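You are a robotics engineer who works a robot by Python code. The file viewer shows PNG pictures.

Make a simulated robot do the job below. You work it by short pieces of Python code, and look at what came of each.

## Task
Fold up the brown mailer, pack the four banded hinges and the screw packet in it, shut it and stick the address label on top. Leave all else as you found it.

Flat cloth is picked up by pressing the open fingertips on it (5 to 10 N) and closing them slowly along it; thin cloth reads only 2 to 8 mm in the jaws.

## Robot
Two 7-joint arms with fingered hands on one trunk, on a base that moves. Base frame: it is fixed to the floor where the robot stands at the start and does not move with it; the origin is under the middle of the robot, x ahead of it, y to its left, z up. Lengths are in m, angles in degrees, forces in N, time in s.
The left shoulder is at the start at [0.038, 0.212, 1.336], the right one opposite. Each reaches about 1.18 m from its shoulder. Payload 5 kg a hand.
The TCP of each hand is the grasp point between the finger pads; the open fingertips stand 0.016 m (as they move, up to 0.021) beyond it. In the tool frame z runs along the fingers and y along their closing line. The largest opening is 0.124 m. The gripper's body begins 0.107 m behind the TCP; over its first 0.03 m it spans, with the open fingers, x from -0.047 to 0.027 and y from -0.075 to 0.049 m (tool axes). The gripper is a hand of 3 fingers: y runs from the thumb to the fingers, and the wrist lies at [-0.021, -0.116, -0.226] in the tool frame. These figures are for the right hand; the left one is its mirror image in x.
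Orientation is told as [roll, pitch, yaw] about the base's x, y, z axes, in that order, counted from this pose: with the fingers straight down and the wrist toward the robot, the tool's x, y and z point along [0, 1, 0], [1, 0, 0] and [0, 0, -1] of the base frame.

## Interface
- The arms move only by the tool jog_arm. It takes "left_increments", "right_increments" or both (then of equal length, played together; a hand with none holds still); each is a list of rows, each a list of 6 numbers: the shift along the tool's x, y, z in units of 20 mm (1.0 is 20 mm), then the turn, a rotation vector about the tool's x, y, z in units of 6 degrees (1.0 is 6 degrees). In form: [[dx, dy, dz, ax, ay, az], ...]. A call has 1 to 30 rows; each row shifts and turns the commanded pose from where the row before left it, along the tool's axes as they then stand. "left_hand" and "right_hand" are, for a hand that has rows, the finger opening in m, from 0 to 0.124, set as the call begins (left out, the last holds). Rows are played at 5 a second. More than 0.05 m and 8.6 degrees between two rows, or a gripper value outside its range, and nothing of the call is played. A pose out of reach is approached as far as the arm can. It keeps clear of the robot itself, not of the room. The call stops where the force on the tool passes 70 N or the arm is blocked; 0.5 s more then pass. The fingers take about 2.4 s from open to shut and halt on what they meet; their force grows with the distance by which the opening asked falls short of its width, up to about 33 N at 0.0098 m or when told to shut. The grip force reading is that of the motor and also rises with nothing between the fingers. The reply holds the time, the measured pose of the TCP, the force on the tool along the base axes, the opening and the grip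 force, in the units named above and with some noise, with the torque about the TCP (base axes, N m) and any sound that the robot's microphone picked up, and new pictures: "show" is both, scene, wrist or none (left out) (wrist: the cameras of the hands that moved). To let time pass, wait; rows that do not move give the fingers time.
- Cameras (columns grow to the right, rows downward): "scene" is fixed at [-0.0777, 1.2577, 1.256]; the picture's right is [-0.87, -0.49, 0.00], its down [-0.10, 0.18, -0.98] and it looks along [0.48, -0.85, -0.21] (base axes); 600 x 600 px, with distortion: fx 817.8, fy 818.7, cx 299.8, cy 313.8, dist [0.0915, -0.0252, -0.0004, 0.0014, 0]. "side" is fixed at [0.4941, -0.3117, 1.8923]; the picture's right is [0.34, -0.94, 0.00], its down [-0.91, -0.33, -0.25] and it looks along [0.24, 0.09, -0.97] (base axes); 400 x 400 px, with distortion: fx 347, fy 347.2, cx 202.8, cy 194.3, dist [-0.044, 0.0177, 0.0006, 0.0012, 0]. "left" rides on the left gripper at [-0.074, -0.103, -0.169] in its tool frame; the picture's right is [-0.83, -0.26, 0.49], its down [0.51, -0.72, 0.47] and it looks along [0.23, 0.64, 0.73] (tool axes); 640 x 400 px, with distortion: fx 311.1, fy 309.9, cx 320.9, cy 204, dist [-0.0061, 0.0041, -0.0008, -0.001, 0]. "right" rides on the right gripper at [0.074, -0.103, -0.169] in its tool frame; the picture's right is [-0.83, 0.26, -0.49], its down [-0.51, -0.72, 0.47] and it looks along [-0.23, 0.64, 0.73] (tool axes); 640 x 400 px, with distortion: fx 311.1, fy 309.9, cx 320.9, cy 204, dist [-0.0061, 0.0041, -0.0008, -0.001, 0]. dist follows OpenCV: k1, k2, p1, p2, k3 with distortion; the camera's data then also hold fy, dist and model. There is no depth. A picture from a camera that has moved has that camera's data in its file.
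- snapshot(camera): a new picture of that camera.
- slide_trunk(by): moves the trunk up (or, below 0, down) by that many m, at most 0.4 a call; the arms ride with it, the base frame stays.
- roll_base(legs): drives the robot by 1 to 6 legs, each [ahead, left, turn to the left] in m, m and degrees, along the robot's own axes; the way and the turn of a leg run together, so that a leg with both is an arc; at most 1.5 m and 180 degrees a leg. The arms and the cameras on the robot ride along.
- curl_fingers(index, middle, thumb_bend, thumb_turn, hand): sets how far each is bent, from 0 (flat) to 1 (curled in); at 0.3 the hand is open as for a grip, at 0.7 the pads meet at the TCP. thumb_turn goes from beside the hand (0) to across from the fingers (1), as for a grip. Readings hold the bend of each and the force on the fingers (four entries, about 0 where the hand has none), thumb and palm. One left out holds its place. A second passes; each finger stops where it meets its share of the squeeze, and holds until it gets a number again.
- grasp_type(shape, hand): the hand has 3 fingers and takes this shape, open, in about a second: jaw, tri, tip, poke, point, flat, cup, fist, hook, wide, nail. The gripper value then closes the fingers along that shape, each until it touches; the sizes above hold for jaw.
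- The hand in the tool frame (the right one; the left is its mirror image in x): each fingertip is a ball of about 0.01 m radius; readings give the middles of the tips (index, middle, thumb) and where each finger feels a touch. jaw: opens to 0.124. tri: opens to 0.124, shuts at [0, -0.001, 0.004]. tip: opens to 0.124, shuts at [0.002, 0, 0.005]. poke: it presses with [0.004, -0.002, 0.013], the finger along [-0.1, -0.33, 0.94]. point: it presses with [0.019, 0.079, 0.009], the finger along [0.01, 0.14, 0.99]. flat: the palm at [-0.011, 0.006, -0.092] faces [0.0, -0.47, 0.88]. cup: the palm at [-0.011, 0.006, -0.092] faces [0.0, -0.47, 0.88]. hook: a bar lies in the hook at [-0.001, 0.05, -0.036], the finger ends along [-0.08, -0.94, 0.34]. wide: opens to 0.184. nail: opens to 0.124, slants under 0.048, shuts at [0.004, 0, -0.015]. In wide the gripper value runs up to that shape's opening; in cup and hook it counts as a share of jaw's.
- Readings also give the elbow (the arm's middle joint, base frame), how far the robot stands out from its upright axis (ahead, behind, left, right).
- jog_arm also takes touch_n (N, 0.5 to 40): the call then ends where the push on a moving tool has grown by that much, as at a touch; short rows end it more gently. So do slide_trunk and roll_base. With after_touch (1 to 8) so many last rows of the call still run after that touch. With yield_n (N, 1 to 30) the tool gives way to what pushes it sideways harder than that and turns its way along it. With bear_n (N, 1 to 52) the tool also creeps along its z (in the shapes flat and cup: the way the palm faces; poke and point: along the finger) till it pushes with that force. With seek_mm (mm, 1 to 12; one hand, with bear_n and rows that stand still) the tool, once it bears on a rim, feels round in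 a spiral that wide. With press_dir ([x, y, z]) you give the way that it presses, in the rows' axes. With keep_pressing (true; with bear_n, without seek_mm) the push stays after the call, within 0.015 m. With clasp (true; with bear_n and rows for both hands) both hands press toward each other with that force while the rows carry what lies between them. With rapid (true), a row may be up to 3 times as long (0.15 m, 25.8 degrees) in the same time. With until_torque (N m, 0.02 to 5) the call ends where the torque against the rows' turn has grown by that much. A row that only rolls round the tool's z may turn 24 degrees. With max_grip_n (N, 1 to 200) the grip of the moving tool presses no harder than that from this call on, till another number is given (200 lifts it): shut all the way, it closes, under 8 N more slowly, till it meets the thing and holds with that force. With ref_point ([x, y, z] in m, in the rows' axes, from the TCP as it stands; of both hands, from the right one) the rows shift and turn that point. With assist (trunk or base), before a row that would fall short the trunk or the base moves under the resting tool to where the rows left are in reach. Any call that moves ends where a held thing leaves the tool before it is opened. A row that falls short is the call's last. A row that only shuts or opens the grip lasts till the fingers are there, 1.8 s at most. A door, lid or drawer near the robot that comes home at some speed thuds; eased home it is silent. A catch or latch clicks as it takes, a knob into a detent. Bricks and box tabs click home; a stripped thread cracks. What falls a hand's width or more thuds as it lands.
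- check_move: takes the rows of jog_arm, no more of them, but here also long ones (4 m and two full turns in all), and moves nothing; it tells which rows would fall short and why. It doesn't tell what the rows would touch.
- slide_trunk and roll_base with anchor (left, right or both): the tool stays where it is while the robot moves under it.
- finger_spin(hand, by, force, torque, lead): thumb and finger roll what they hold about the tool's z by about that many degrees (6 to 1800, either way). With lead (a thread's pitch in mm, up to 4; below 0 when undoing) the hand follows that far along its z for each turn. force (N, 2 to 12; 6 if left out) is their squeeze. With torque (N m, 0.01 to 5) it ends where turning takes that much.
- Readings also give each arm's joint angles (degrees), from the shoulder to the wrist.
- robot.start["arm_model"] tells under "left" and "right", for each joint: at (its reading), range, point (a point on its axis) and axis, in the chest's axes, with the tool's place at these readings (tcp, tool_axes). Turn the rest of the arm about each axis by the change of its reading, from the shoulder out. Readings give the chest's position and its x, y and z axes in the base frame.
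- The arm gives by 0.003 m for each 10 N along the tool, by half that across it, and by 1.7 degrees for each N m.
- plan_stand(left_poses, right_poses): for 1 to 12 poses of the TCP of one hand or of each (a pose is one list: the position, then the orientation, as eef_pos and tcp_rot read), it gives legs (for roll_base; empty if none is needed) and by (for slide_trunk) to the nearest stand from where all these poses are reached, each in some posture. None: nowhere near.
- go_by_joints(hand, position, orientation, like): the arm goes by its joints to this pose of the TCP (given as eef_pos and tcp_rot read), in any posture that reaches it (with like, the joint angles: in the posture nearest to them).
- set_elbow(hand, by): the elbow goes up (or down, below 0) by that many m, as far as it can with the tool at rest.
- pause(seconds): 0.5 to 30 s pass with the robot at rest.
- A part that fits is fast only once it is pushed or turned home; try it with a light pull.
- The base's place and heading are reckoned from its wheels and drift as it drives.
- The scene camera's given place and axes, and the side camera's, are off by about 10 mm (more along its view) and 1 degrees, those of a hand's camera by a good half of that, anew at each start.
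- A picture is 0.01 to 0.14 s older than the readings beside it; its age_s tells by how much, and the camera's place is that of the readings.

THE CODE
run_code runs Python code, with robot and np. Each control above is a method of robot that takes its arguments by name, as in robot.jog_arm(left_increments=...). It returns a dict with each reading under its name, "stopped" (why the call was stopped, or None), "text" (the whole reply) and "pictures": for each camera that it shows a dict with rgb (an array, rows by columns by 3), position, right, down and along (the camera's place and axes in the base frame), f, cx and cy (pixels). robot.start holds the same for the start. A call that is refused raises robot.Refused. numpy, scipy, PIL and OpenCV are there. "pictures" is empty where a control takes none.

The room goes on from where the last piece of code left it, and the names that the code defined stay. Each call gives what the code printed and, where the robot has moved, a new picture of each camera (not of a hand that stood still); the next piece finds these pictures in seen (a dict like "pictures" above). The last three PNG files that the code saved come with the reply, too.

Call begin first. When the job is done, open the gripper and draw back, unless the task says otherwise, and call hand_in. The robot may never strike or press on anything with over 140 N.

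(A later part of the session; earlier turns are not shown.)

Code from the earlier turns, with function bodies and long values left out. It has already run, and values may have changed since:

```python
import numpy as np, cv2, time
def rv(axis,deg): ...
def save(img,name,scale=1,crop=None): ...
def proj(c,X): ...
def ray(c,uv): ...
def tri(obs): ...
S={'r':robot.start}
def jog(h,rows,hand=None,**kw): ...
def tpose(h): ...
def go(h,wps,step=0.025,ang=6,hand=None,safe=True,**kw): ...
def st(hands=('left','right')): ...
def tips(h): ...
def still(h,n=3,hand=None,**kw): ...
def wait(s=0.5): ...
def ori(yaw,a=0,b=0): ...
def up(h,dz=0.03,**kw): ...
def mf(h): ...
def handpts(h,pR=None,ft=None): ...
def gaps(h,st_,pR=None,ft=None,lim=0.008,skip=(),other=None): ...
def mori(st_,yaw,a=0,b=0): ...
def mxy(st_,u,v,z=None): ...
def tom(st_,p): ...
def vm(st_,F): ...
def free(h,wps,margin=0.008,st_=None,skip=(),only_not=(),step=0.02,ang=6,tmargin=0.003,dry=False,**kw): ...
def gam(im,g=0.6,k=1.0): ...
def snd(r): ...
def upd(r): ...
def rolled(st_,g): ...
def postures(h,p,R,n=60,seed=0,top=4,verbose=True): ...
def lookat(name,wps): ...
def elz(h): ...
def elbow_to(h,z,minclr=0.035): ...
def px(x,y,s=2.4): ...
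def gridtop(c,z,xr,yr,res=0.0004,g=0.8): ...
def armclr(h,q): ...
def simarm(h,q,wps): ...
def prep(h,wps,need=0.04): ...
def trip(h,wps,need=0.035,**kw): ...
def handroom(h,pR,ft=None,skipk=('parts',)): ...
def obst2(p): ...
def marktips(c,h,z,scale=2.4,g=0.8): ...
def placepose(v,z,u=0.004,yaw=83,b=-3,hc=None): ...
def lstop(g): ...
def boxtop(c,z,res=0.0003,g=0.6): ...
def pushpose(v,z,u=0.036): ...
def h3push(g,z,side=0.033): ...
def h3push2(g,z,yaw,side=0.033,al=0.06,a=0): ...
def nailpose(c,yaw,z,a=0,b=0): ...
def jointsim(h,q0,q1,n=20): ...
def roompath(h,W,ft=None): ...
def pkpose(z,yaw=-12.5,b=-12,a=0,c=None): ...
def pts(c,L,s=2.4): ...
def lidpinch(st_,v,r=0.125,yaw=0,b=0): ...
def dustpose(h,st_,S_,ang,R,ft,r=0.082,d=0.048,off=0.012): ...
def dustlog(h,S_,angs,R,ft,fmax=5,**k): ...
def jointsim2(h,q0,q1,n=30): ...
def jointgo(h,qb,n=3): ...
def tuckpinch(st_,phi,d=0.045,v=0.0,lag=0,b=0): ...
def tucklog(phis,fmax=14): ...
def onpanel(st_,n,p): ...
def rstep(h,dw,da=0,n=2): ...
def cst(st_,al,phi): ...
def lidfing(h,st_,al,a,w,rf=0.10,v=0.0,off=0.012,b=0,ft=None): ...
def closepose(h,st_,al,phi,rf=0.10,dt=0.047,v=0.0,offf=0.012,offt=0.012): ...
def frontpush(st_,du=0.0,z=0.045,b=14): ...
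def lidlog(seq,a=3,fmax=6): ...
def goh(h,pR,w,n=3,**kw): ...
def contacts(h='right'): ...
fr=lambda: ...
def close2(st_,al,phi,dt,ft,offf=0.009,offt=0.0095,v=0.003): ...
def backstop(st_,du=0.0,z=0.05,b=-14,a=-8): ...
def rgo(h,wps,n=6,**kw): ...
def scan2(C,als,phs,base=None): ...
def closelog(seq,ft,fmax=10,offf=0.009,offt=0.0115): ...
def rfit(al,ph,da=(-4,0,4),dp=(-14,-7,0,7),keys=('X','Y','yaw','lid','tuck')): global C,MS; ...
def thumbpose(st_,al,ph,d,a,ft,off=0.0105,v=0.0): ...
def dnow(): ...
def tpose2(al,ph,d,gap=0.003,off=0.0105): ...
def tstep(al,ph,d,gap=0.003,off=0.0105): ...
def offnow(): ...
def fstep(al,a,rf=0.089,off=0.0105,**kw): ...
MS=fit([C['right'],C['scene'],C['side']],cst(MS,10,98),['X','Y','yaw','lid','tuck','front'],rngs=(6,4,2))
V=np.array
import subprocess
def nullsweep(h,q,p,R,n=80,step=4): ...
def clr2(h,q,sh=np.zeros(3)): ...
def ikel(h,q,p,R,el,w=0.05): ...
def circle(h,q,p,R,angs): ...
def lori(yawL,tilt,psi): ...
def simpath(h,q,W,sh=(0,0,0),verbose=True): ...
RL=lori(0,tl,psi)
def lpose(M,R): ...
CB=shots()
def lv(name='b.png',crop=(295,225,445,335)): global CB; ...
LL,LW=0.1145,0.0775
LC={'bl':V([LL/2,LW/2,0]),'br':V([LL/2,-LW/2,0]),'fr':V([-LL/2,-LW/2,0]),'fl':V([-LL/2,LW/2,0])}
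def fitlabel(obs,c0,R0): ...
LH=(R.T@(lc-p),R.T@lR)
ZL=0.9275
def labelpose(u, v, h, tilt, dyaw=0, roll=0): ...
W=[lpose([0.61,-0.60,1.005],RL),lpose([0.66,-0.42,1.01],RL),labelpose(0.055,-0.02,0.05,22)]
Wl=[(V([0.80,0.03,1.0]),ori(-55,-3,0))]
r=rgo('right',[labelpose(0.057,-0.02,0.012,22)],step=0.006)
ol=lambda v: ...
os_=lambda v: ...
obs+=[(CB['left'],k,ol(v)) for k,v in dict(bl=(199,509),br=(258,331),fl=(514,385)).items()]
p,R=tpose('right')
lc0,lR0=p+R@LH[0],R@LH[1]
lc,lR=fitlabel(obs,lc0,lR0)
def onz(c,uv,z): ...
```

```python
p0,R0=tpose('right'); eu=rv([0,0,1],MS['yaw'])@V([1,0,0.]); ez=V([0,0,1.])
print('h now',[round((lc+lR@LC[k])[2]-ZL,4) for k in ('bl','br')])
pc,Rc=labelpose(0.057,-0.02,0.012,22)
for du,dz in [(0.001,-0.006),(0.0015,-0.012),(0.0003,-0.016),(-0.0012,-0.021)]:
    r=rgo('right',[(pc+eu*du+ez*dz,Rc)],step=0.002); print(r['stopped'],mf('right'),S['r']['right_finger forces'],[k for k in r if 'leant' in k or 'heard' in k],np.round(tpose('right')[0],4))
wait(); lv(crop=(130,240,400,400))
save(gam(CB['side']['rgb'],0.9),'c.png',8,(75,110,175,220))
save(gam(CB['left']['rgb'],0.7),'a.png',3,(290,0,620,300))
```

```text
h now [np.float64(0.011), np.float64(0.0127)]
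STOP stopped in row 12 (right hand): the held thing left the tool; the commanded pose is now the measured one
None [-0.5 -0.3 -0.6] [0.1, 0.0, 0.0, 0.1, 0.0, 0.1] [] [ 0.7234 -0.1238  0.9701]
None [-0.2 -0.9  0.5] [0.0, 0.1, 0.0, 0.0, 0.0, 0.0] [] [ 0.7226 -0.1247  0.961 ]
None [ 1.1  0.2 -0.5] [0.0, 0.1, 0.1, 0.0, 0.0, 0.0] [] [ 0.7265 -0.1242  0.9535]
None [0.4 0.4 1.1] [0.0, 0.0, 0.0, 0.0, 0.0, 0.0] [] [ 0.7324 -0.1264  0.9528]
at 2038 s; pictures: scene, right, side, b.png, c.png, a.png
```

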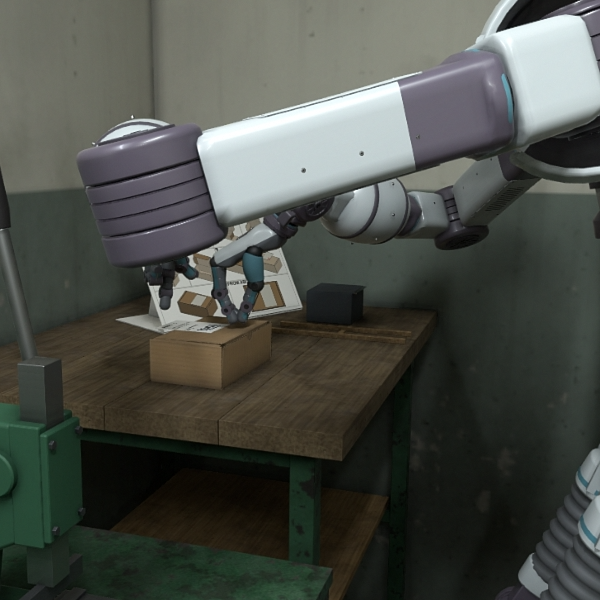

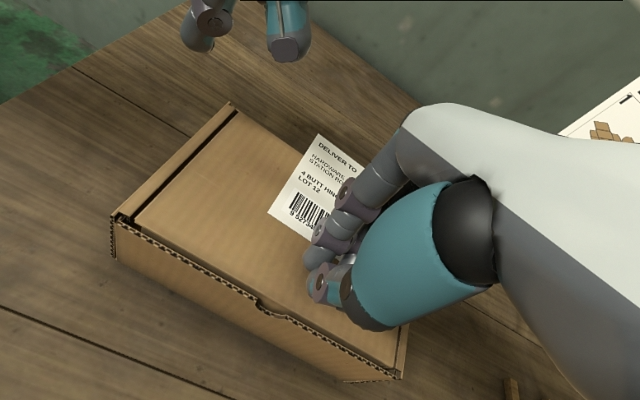

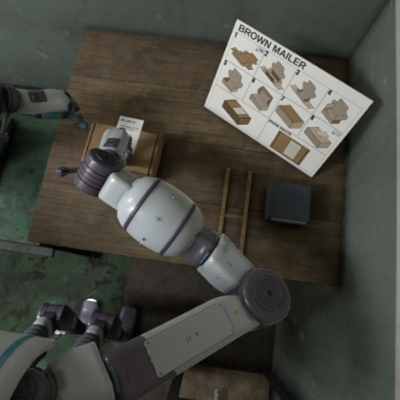

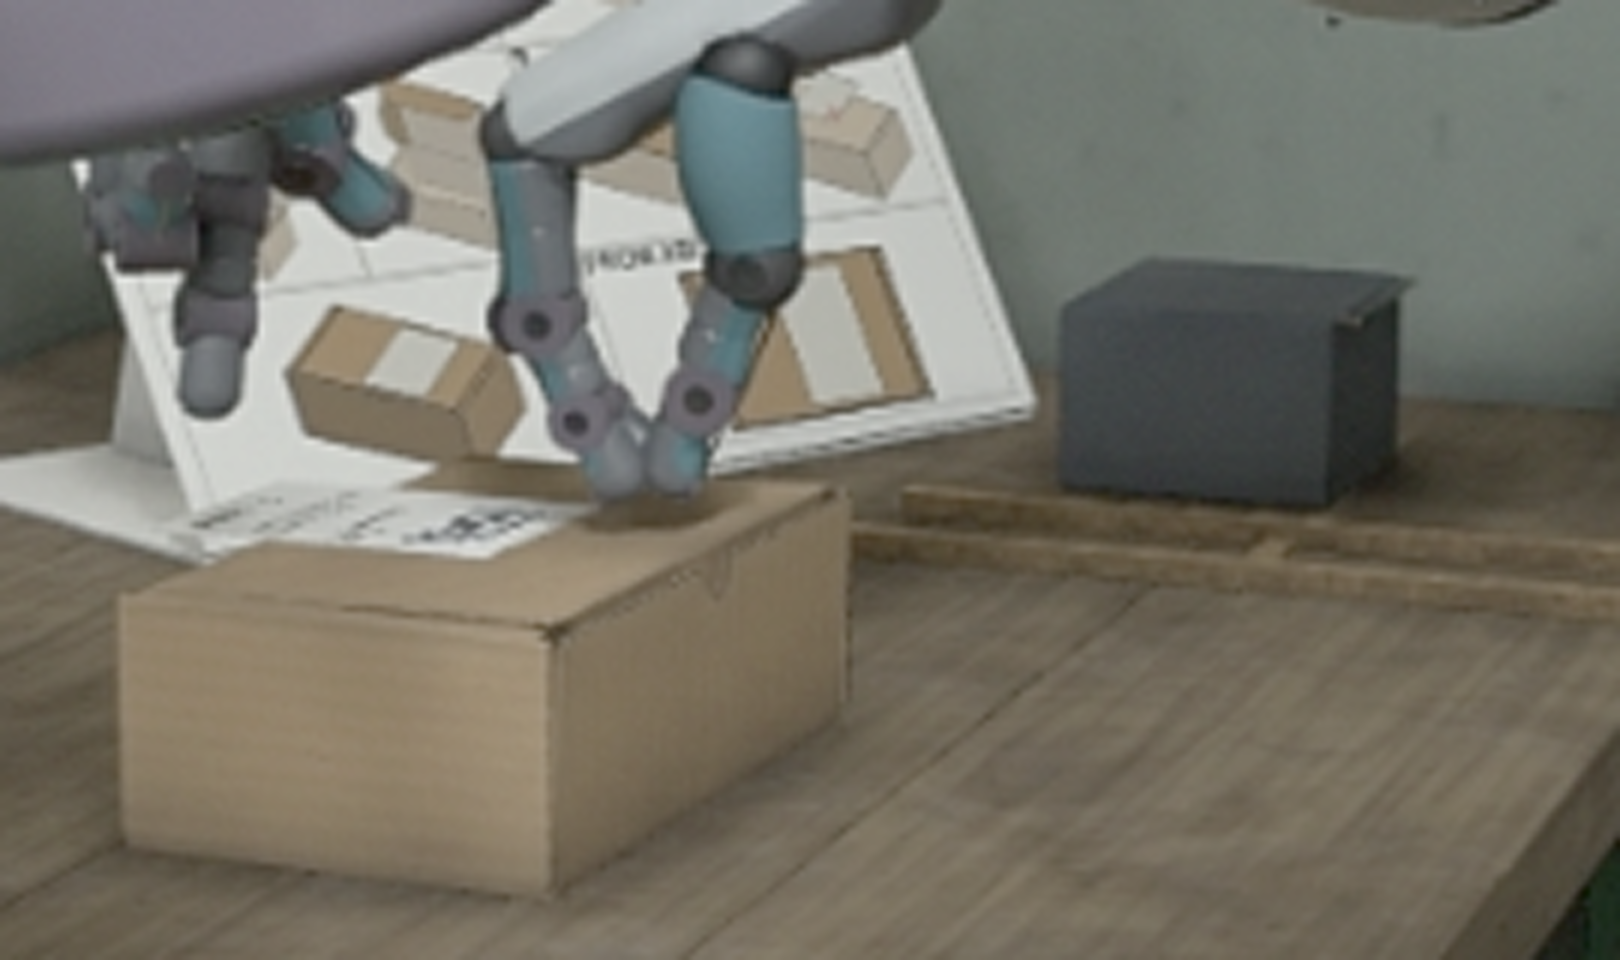

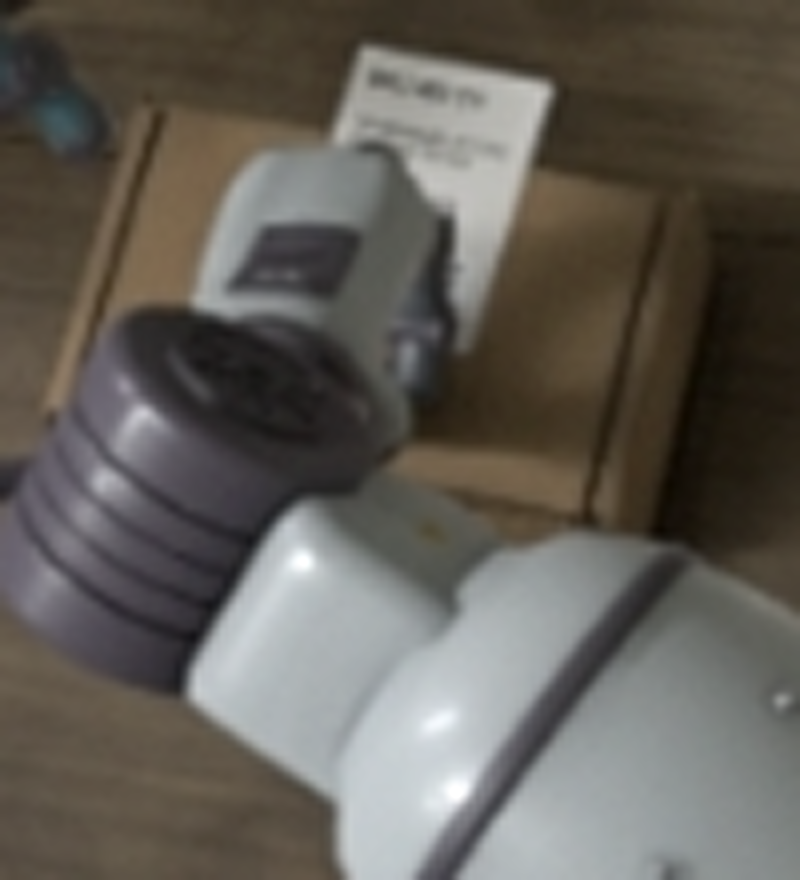

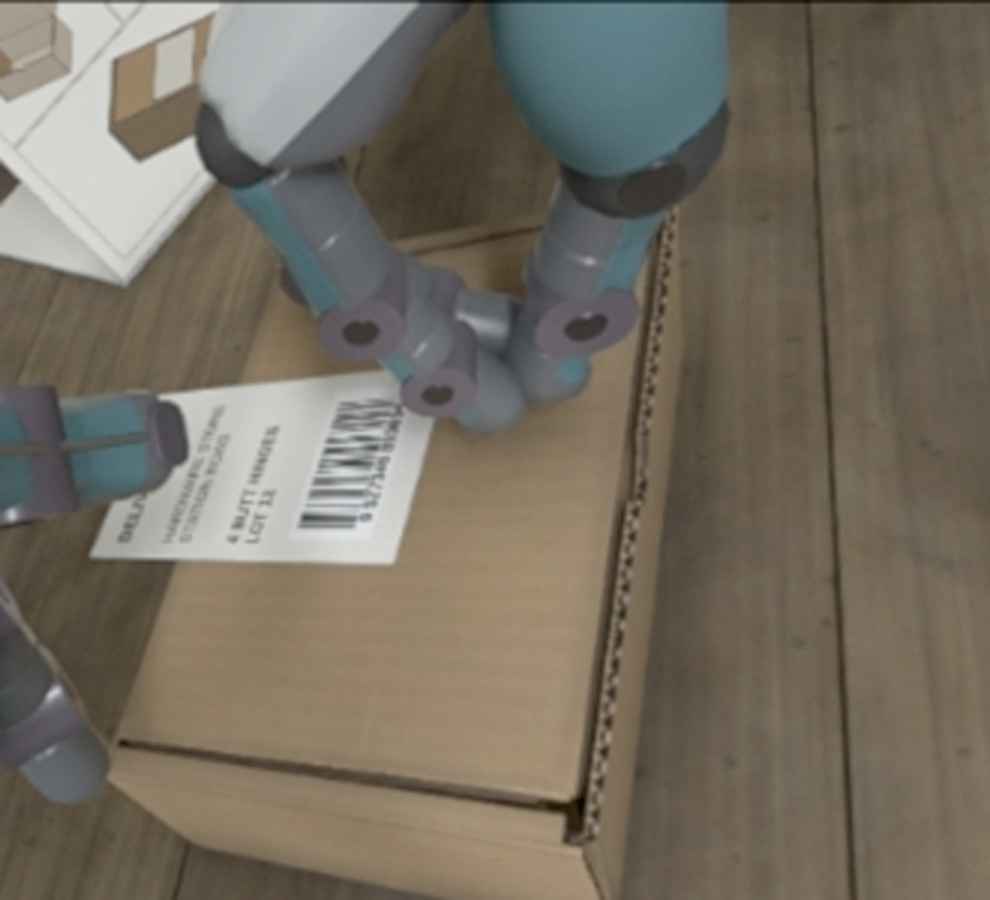

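```python
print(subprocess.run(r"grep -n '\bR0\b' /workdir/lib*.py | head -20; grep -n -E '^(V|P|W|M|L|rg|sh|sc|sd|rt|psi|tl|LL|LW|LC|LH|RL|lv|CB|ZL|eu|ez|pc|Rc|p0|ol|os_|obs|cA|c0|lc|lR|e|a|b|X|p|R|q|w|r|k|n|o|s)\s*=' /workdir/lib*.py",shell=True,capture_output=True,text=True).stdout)
print(R0); print(S['r']['right_eef_pos'],S['r']['right_tcp_rot'])
```

```text
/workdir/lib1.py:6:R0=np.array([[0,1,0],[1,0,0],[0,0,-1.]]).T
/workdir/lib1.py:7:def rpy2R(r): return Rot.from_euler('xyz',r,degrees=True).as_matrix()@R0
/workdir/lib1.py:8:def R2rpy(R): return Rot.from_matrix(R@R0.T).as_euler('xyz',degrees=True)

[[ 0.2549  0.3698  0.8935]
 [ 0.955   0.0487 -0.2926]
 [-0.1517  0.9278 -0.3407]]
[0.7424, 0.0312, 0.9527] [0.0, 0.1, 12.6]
at 2038 s; pictures: none, as the robot has not moved
```

```python
R0=np.array([[0,1,0],[1,0,0],[0,0,-1.]]).T
import dis,types
mine=set('V P W M L rg sh sc sd rt psi tl LL LW LC LH RL lv CB ZL eu ez pc Rc p0 ol os_ obs cA c0 lc lR lc0 lR0 e a b X p R q w r k n o s f h c an el q0 yaw angs al du dz ob Wl MS0 MSa MSb circle ikel clr2 simpath nullsweep lori lpose labelpose fitlabel onz'.split())
def gl(code):
    out={i.argval for i in dis.get_instructions(code) if i.opname in('LOAD_GLOBAL','LOAD_NAME')}
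    for c_ in code.co_consts:
        if isinstance(c_,types.CodeType): out|=gl(c_)
    return out
for nm_,f_ in list(globals().items()):
    if isinstance(f_,types.FunctionType) and f_.__globals__ is globals():
        cl_=(gl(f_.__code__)&mine)-{'V'}
        if cl_: print(nm_,cl_)
st(); print(tips('right'))
```

```text
setwall {'c0'}
lidpose {'RL'}
pkpose {'pc'}
simpath {'clr2'}
lv {'CB'}
fitlabel {'LC'}
labelpose {'ZL', 'LH', 'LL'}
t=2038.1 stop=None
  L p=[0.7992 0.0302 1.0002] rpy=[  0.   -2.9 -54.9] F=[-0.   0.1 -0.2] w=0.0000 g=0.1 ff=[0.1, 0.1, 0.0, 0.1, 0.1, 0.0] el=[0.54 0.54 1.21] q=[86, 41, -80, 110, 64, -54, 16]
  R p=[ 0.7322 -0.1264  0.9527] rpy=[-0.   0.1  0.4] F=[ 0.1  0.2 -0.1] w=0.0003 g=8.1 ff=[0.1, 0.0, 0.1, 0.1, 0.1, 0.0] el=[ 0.4  -0.53  1.11] q=[56, 53, -55, 129, 30, -84, 62]
[[ 0.7381 -0.117   0.9478]
 [ 0.738  -0.1415  0.9487]
 [ 0.7242 -0.1264  0.95  ]]
at 2038 s; pictures: none, as the robot has not moved
```

```python
r=up('right',0.04); print(r['stopped']); wait()
lv(crop=(130,270,300,400))
save(gam(CB['left']['rgb'],0.7),'a.png',3,(290,0,620,300))
def topview(c,z=0.9277,res=0.00025,ur=(-0.085,0.125),vr=(-0.125,0.125),grid=True):
    import cv2
    us=np.arange(ur[1],ur[0],-res); vs=np.arange(vr[1],vr[0],-res); U_,V_=np.meshgrid(us,vs,indexing='ij')
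    Rz=rv([0,0,1],MS['yaw']); X_=np.stack([U_,V_,0*U_],-1).reshape(-1,3)@Rz.T+[MS['X'],MS['Y'],z]
    uv=proj(c,X_).reshape(U_.shape+(2,)).astype(np.float32); im=cv2.remap(np.ascontiguousarray(gam(c['rgb'],0.75)),uv[...,0],uv[...,1],cv2.INTER_CUBIC)
    if grid:
        for u_ in np.arange(-0.08,0.121,0.02):
            for v_ in np.arange(-0.12,0.121,0.02): cv2.drawMarker(im,(int(round((vr[1]-v_)/res)),int(round((ur[1]-u_)/res))),(255,0,0) if abs(u_)+abs(v_)>1e-6 else (0,0,255),cv2.MARKER_CROSS,7,1)
    return im
save(topview(CB['left']),'c.png')
```

```text
None
at 2040 s; pictures: scene, right, side, b.png, a.png, c.png
```

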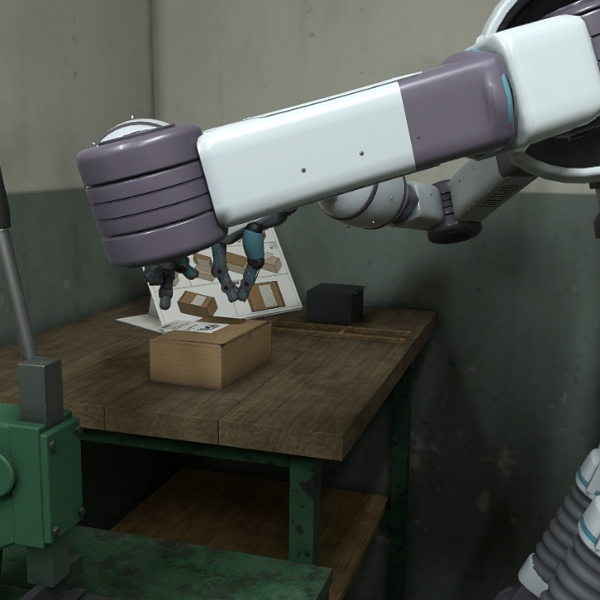

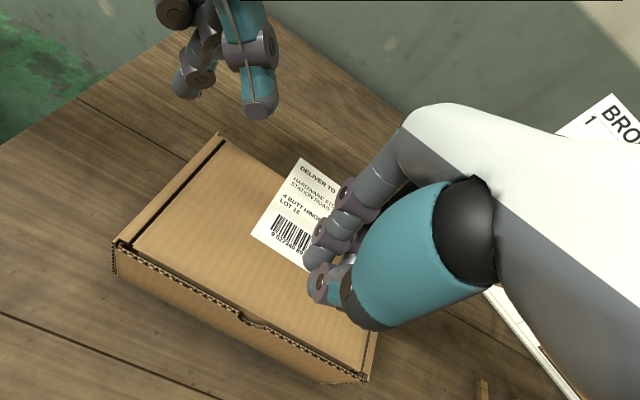

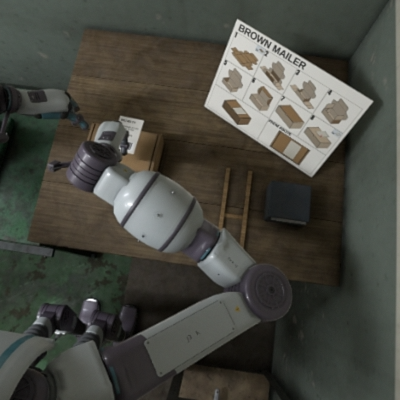

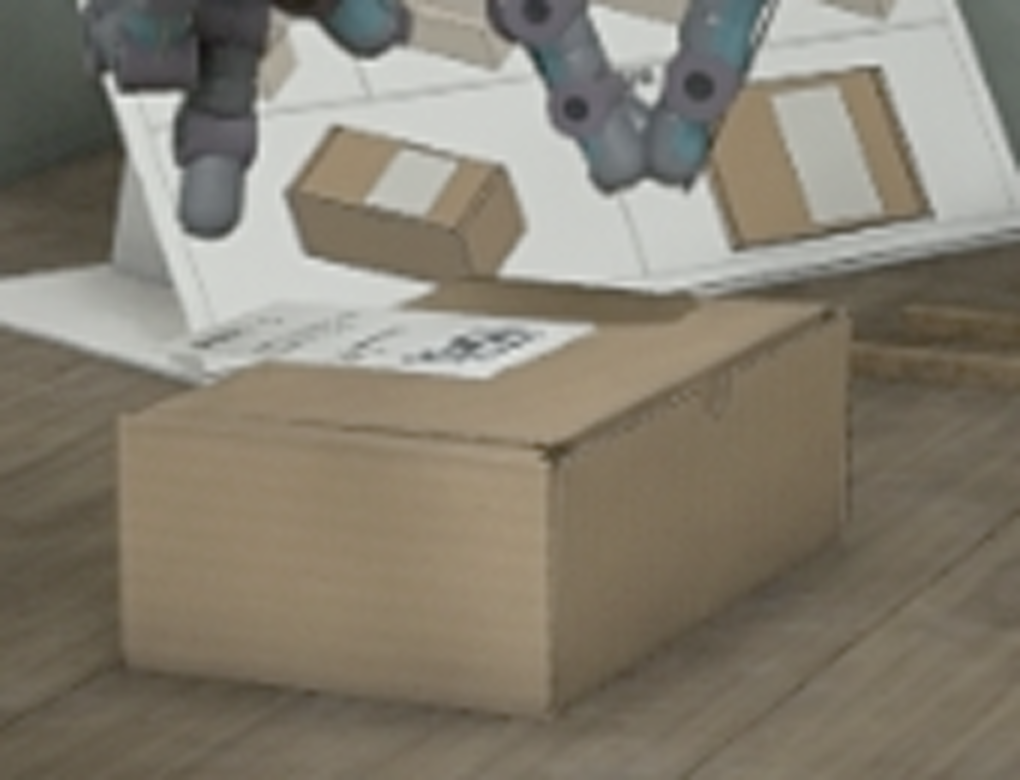

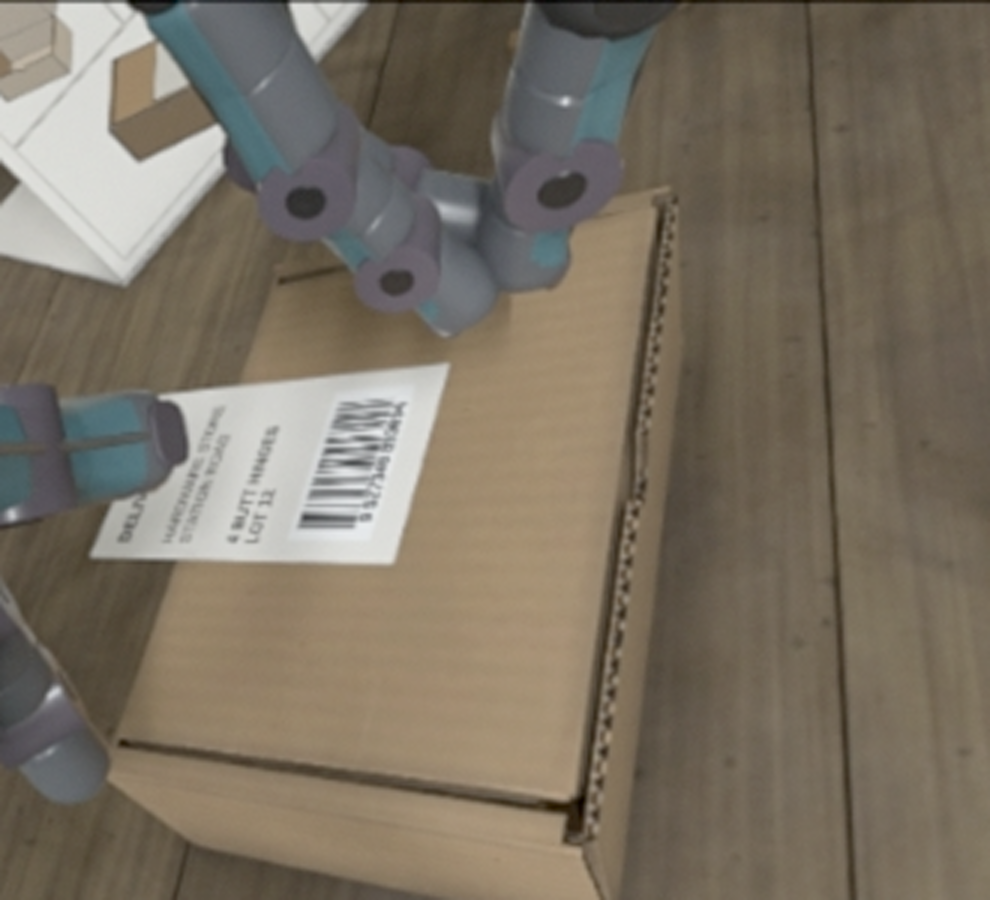

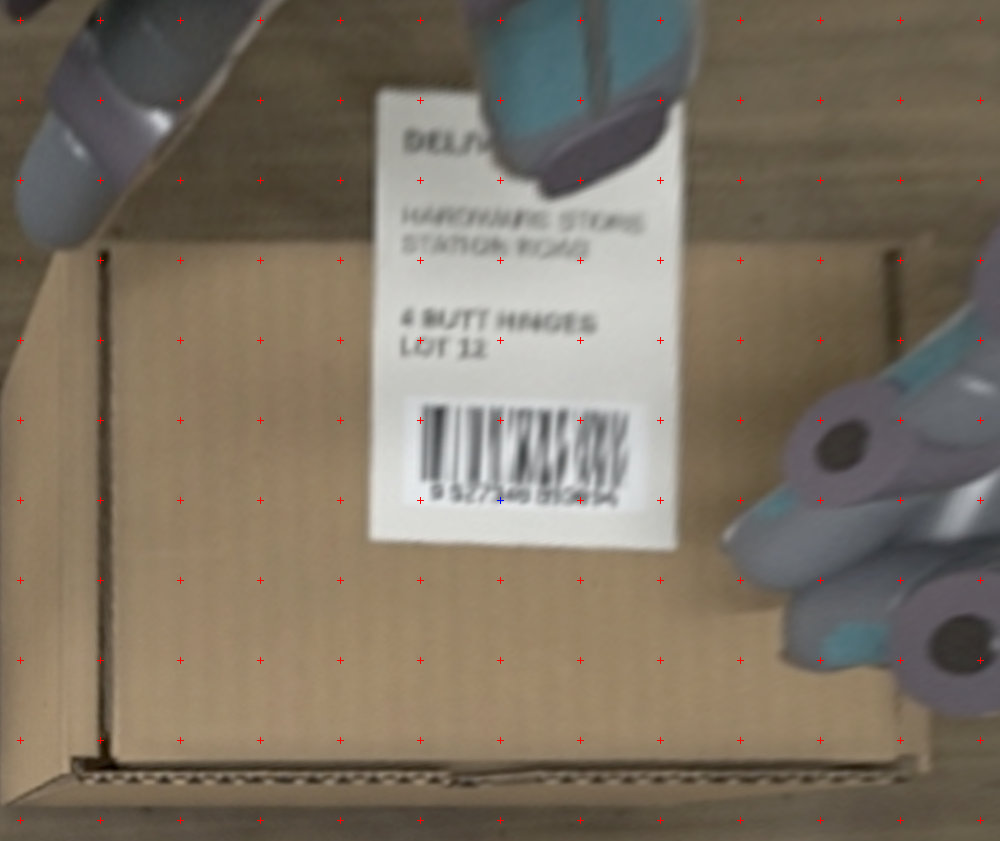

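```python
still('right',10,hand=0.08,max_grip_n=200); wait(0.5); FT2=V(S['r']['right_fingertips']); print(FT2)
def pushpose(u,v,z,a=12,dyaw=0):
    Rp=mori(MS,dyaw,a,0); e_=mxy(MS,u,v,0); return V([e_[0],e_[1],z])-Rp@((FT2[0]+FT2[1])/2),Rp
Wp=[pushpose(0.124,-0.007,0.975),pushpose(0.124,-0.007,0.9285)]
simpath('right',S['r']['right_joint angles'],Wp+[pushpose(0.07,-0.007,0.9285)])
for w_ in Wp: print(gaps('right',MS,w_,lim=0.02,other=handpts('left')))
free('right',[Wp[0]]); print([np.round(tom(MS,t_),4).tolist() for t_ in tips('right')])
r=go('right',[Wp[1]],step=0.006); wait(); print([np.round(tom(MS,t_),4).tolist() for t_ in tips('right')]); st()
lv(crop=(110,270,300,400)); save(topview(CB['left'],ur=(-0.085,0.15)),'c.png')
```

```text
[[ 0.0085  0.0497  0.0046]
 [-0.0164  0.0496  0.005 ]
 [ 0.0004 -0.0507  0.0019]]
[ 0.848 -0.117  0.99 ] (0.148, 'upper', 'rack') (0.206, 'palm') e0.0000 mg16 [69, 41, -53, 107, 45, -92, 53] [ 0.5  -0.46  1.12]
[ 0.848 -0.117  0.944] (0.156, 'elbow', 'disp') (0.16, 'palm') e0.0000 mg24 [66, 41, -54, 105, 43, -88, 53] [ 0.49 -0.46  1.1 ]
[ 0.794 -0.114  0.944] (0.156, 'elbow', 'disp') (0.16, 'palm') e0.0000 mg24 [63, 44, -54, 114, 42, -90, 57] [ 0.46 -0.48  1.1 ]
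{}
{'lid': ('thbtip', 13), 'other': ('cam', 'palm', 19)}
[[0.1231, 0.0059, 0.1218], [0.1229, -0.019, 0.1215], [0.0256, -0.002, 0.1458]]
[[0.1245, 0.0053, 0.0766], [0.1243, -0.0196, 0.0763], [0.0268, -0.0026, 0.1]]
t=2048.0 stop=None
  L p=[0.7988 0.0304 1.0001] rpy=[  0.   -2.9 -54.9] F=[-0.1  0.2 -0.1] w=0.0000 g=0.0 ff=[0.0, 0.0, 0.1, 0.0, 0.1, 0.1] el=[0.54 0.54 1.21] q=[86, 41, -80, 110, 64, -54, 16]
  R p=[ 0.8484 -0.1169  0.9434] rpy=[-0.1 11.9 -3.1] F=[ 0.1  0.2 -0.2] w=0.0778 g=0.1 ff=[0.0, 0.0, 0.0, 0.1, 0.0, 0.0] el=[ 0.49 -0.46  1.11] q=[66, 41, -55, 105, 43, -88, 53]
at 2048 s; pictures: scene, right, side, b.png, c.png
```

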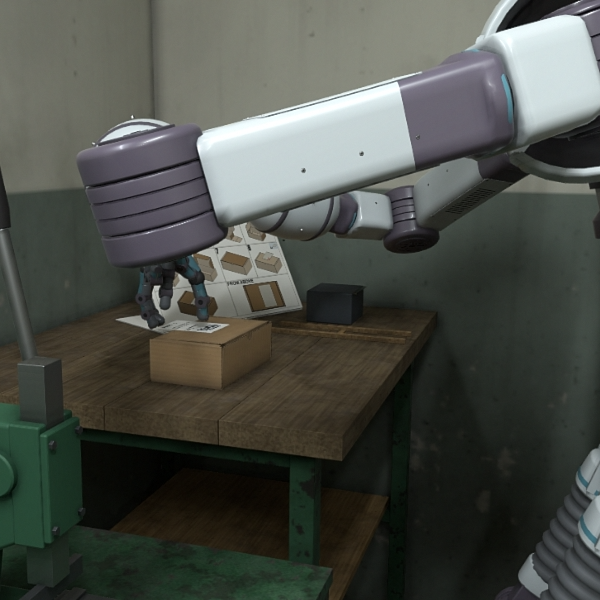

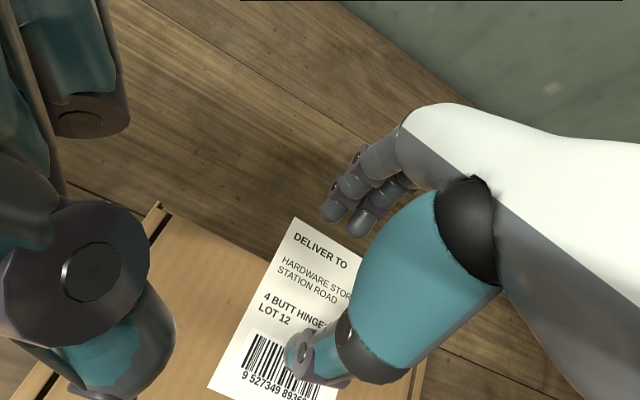

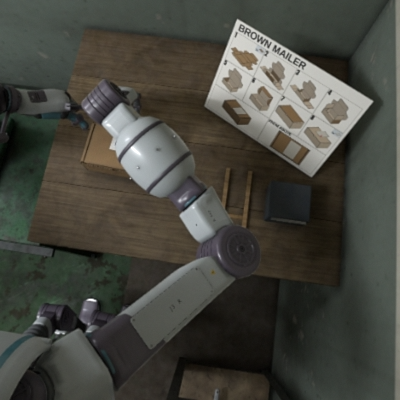

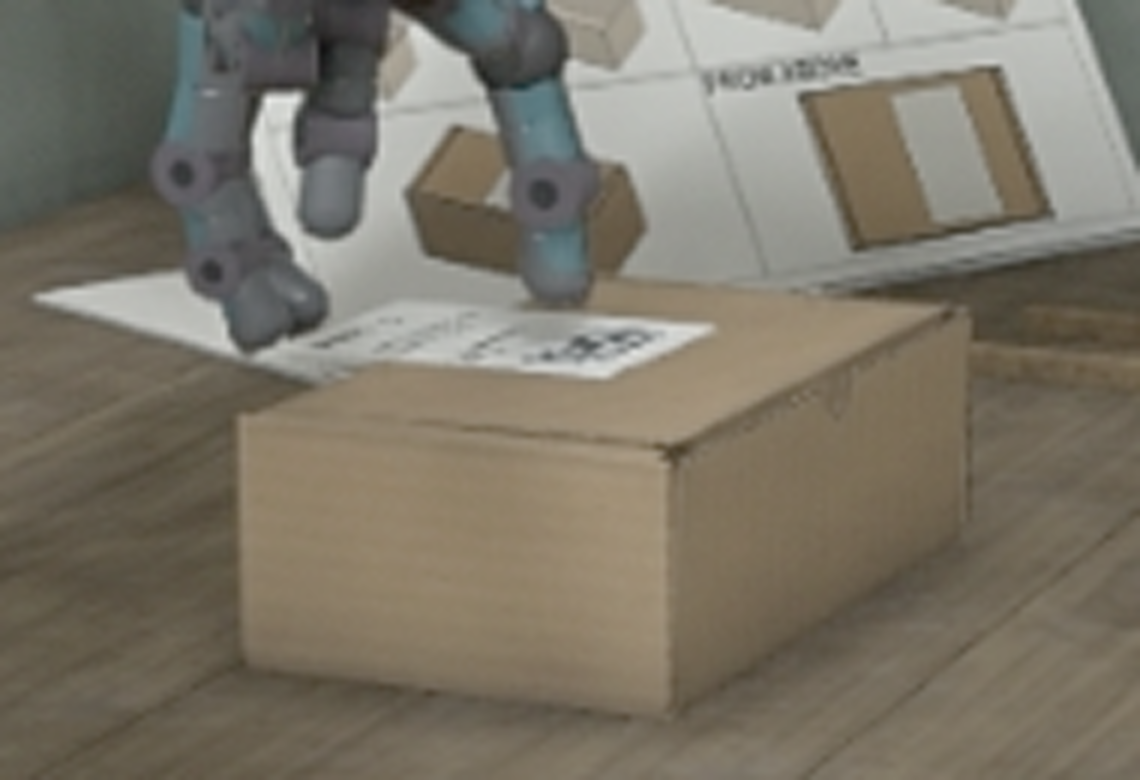

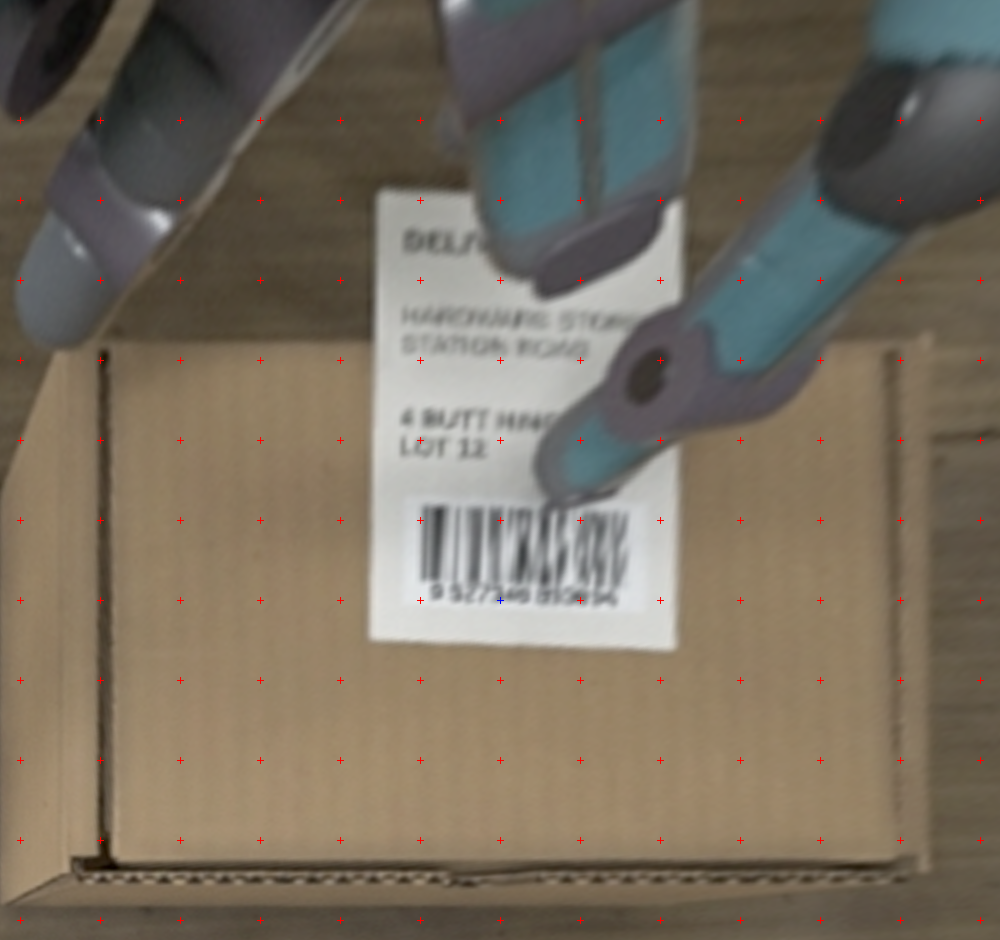

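```python
r=go('left',[(V([0.79,0.065,1.0]),ori(-55,-3,0)),(V([0.775,0.085,1.0]),ori(-52,-4,0))],step=0.01); print(r['stopped'],clr2('left',S['r']['left_joint angles']))
upd(robot.grasp_type(shape='jaw',hand='left')); still('left',6,hand=0.06)
def pstep(u,v=-0.007,z=0.928,a=12,dyaw=0,step=0.001):
    r=rgo('right',[pushpose(u,v,z,a,dyaw)],step=step); F_=vm(MS,mf('right'))
    print('u',u,np.round(F_,1),S['r']['right_finger forces'],[np.round(tom(MS,t_),4).tolist() for t_ in tips('right')[:2]],r['stopped'])
    return max(S['r']['right_finger forces'])
for u_ in (0.114,0.111,0.109,0.107,0.105):
    if pstep(u_)>1.0: break
wait(); lv(crop=(110,270,300,400)); save(topview(CB['left'],ur=(-0.085,0.15)),'c.png')
```

```text
None (np.float64(0.057), 'fore', 'lever')
u 0.114 [ 0.8 -0.3  0.3] [0.1, 0.0, 0.0, 0.0, 0.0, 0.0] [[0.1136, 0.004, 0.0762], [0.1134, -0.0209, 0.0759]] None
u 0.111 [ 0.3  0.  -0.4] [0.1, 0.0, 0.0, 0.0, 0.0, 0.0] [[0.1115, 0.006, 0.0756], [0.1115, -0.0189, 0.0752]] None
u 0.109 [-0.9  0.6 -0.1] [0.0, 0.0, 0.0, 0.0, 0.0, 0.0] [[0.1083, 0.0052, 0.0769], [0.108, -0.0197, 0.0765]] None
u 0.107 [-0.2  0.1  0.1] [0.0, 0.0, 0.1, 0.0, 0.0, 0.1] [[0.1076, 0.0072, 0.0765], [0.1075, -0.0177, 0.0762]] None
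u 0.105 [0.8 0.7 0.6] [0.1, 0.0, 0.0, 0.0, 0.1, 0.0] [[0.1047, 0.005, 0.0754], [0.1044, -0.0199, 0.0749]] None
at 2065 s; pictures: scene, right, left, side, b.png, c.png
```

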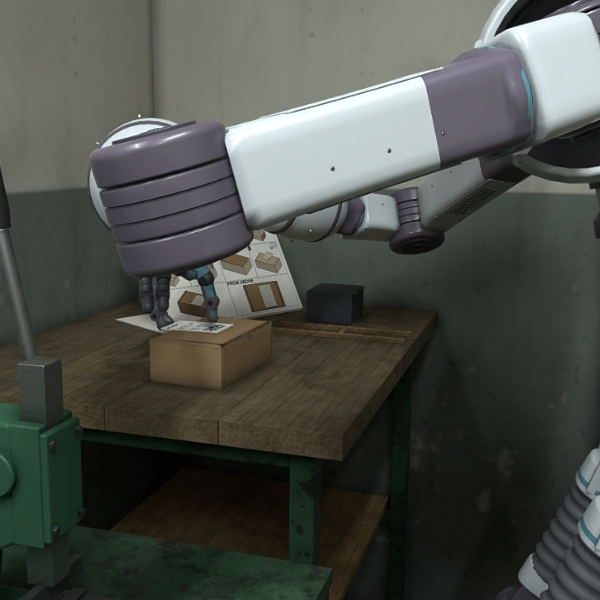

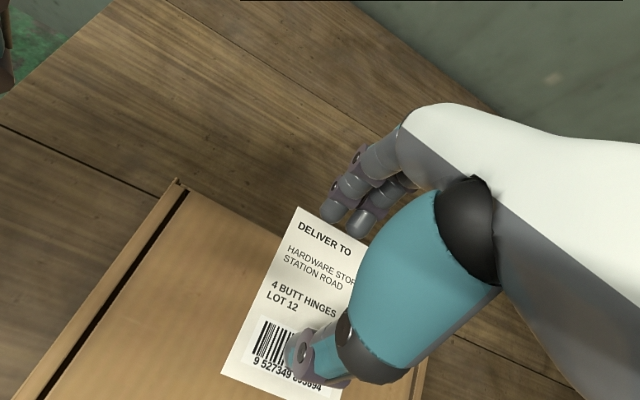

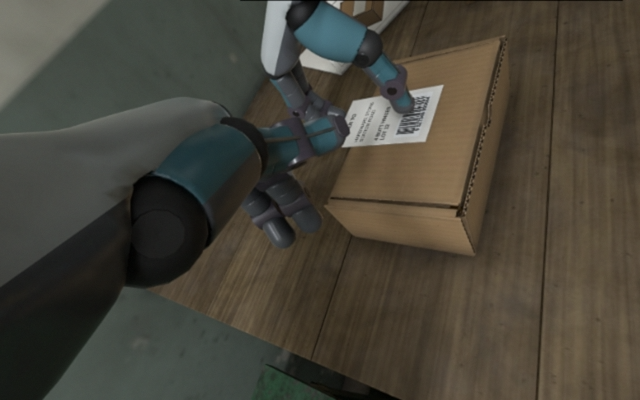

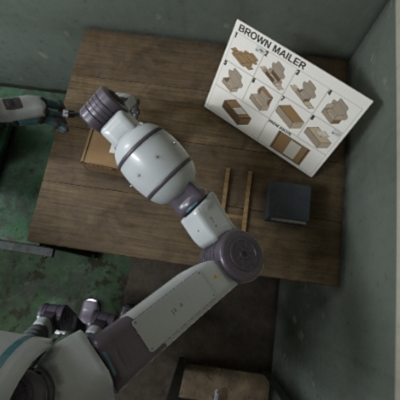

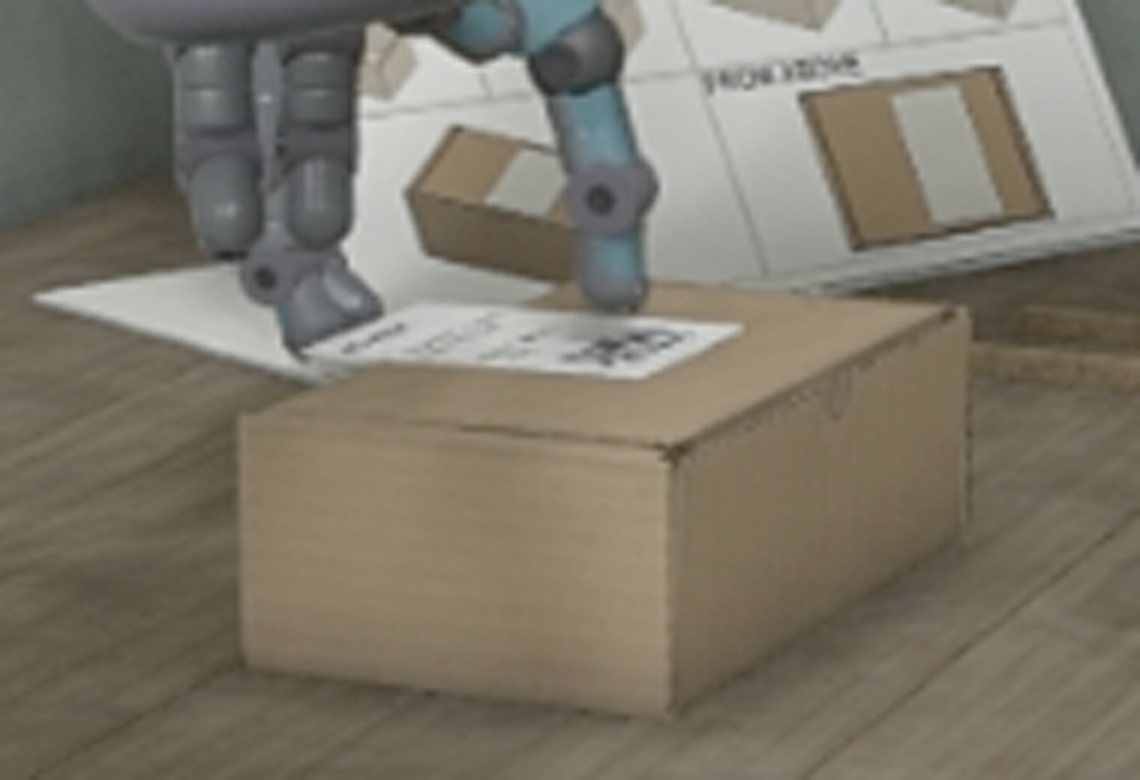

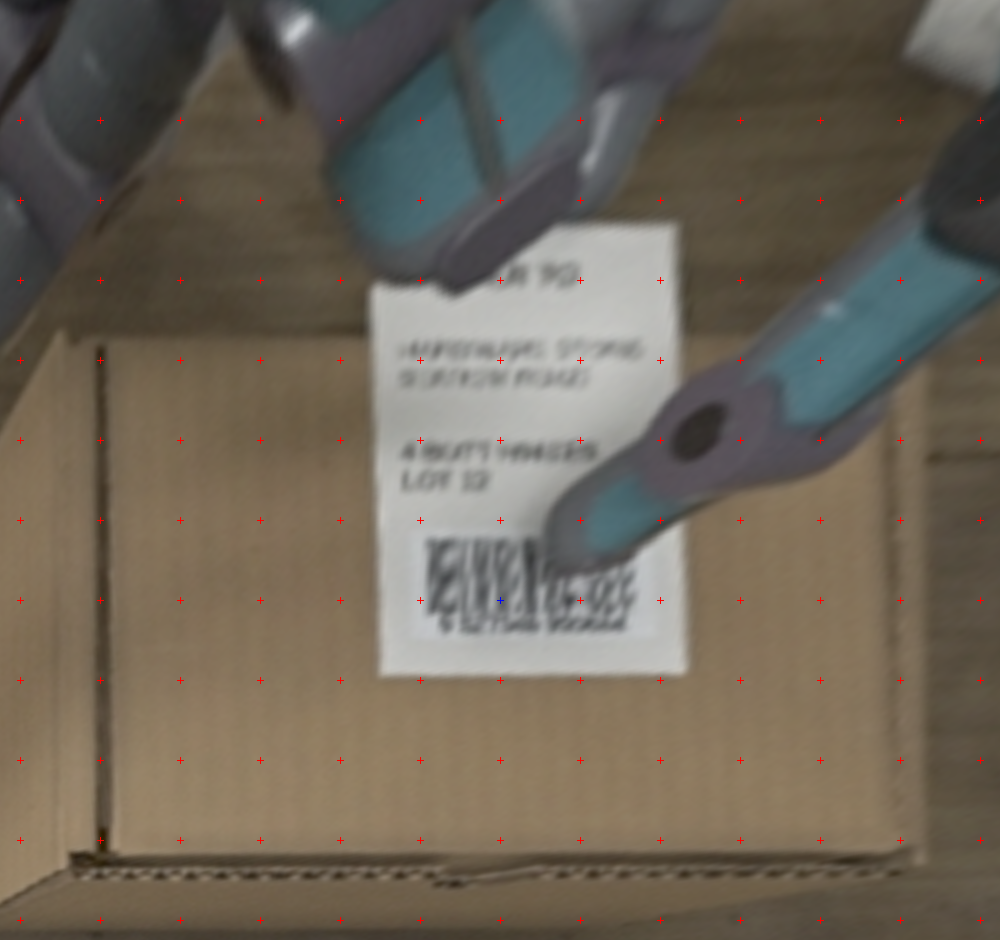

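```python
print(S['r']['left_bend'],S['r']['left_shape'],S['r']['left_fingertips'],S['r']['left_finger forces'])
def rel(h,d,n=1,hold=0,**kw):
    # raw rows: noise-free step d (bench frame) from the commanded pose
    Rt=tpose(h)[1]; row=[float(x) for x in Rt.T@V(d,float)/n/0.02]+[0,0,0]
    return jog(h,[row]*n+[[0]*6]*hold,**kw)
print(subprocess.run("grep -h -A14 'def jog(' /workdir/lib*.py | tail -16; grep -h -A14 'def trows(' /workdir/lib*.py | tail -16",shell=True,capture_output=True,text=True).stdout)
r=upd(robot.curl_fingers(hand='left',index=0.45,middle=0.45,thumb_bend=0.4,thumb_turn=1.0)); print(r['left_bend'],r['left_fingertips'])
for du_ in (0.008,0.008,0.006,0.002):
    r=rel('right',-eu*du_,n=max(1,int(du_/0.001)),hold=2); print(r['stopped'],np.round(vm(MS,mf('right')),1),S['r']['right_finger forces'],[np.round(tom(MS,t_),4).tolist() for t_ in tips('right')[:2]])
    if max(S['r']['right_finger forces'])>0.6: break
wait(); lv(crop=(110,270,300,400)); save(topview(CB['left'],ur=(-0.085,0.11)),'c.png')
```

```text
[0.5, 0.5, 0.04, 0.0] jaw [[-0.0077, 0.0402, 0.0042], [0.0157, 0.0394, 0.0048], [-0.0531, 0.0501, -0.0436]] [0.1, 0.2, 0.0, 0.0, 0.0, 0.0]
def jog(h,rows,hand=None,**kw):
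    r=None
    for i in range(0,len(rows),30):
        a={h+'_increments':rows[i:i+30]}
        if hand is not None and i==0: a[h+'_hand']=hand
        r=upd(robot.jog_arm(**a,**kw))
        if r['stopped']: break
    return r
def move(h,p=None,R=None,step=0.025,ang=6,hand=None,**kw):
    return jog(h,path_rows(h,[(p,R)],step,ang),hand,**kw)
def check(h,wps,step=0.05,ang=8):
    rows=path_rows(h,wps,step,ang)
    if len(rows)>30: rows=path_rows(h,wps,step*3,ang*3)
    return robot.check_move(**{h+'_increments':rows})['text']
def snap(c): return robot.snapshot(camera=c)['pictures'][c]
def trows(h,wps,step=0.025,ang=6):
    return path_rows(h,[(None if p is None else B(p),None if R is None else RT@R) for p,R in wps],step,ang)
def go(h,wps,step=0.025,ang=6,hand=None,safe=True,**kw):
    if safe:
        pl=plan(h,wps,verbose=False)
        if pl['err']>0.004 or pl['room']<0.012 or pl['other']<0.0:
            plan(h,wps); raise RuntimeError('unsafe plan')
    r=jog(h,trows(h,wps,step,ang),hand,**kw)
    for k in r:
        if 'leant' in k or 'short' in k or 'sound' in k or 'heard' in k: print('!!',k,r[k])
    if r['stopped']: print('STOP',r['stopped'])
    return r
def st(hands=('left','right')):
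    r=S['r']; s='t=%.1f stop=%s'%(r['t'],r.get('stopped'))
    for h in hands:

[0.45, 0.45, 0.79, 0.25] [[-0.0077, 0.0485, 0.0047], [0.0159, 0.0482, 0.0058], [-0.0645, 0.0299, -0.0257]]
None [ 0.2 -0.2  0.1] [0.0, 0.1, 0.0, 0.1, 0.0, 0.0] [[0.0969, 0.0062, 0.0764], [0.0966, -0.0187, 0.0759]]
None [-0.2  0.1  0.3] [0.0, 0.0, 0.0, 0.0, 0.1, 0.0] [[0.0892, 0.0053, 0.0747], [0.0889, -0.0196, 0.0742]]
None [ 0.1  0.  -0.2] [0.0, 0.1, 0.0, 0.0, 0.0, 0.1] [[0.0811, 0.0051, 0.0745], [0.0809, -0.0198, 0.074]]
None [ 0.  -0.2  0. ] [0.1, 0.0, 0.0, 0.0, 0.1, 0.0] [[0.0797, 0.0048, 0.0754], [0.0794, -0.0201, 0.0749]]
at 2077 s; pictures: scene, right, left, side, b.png, c.png
```

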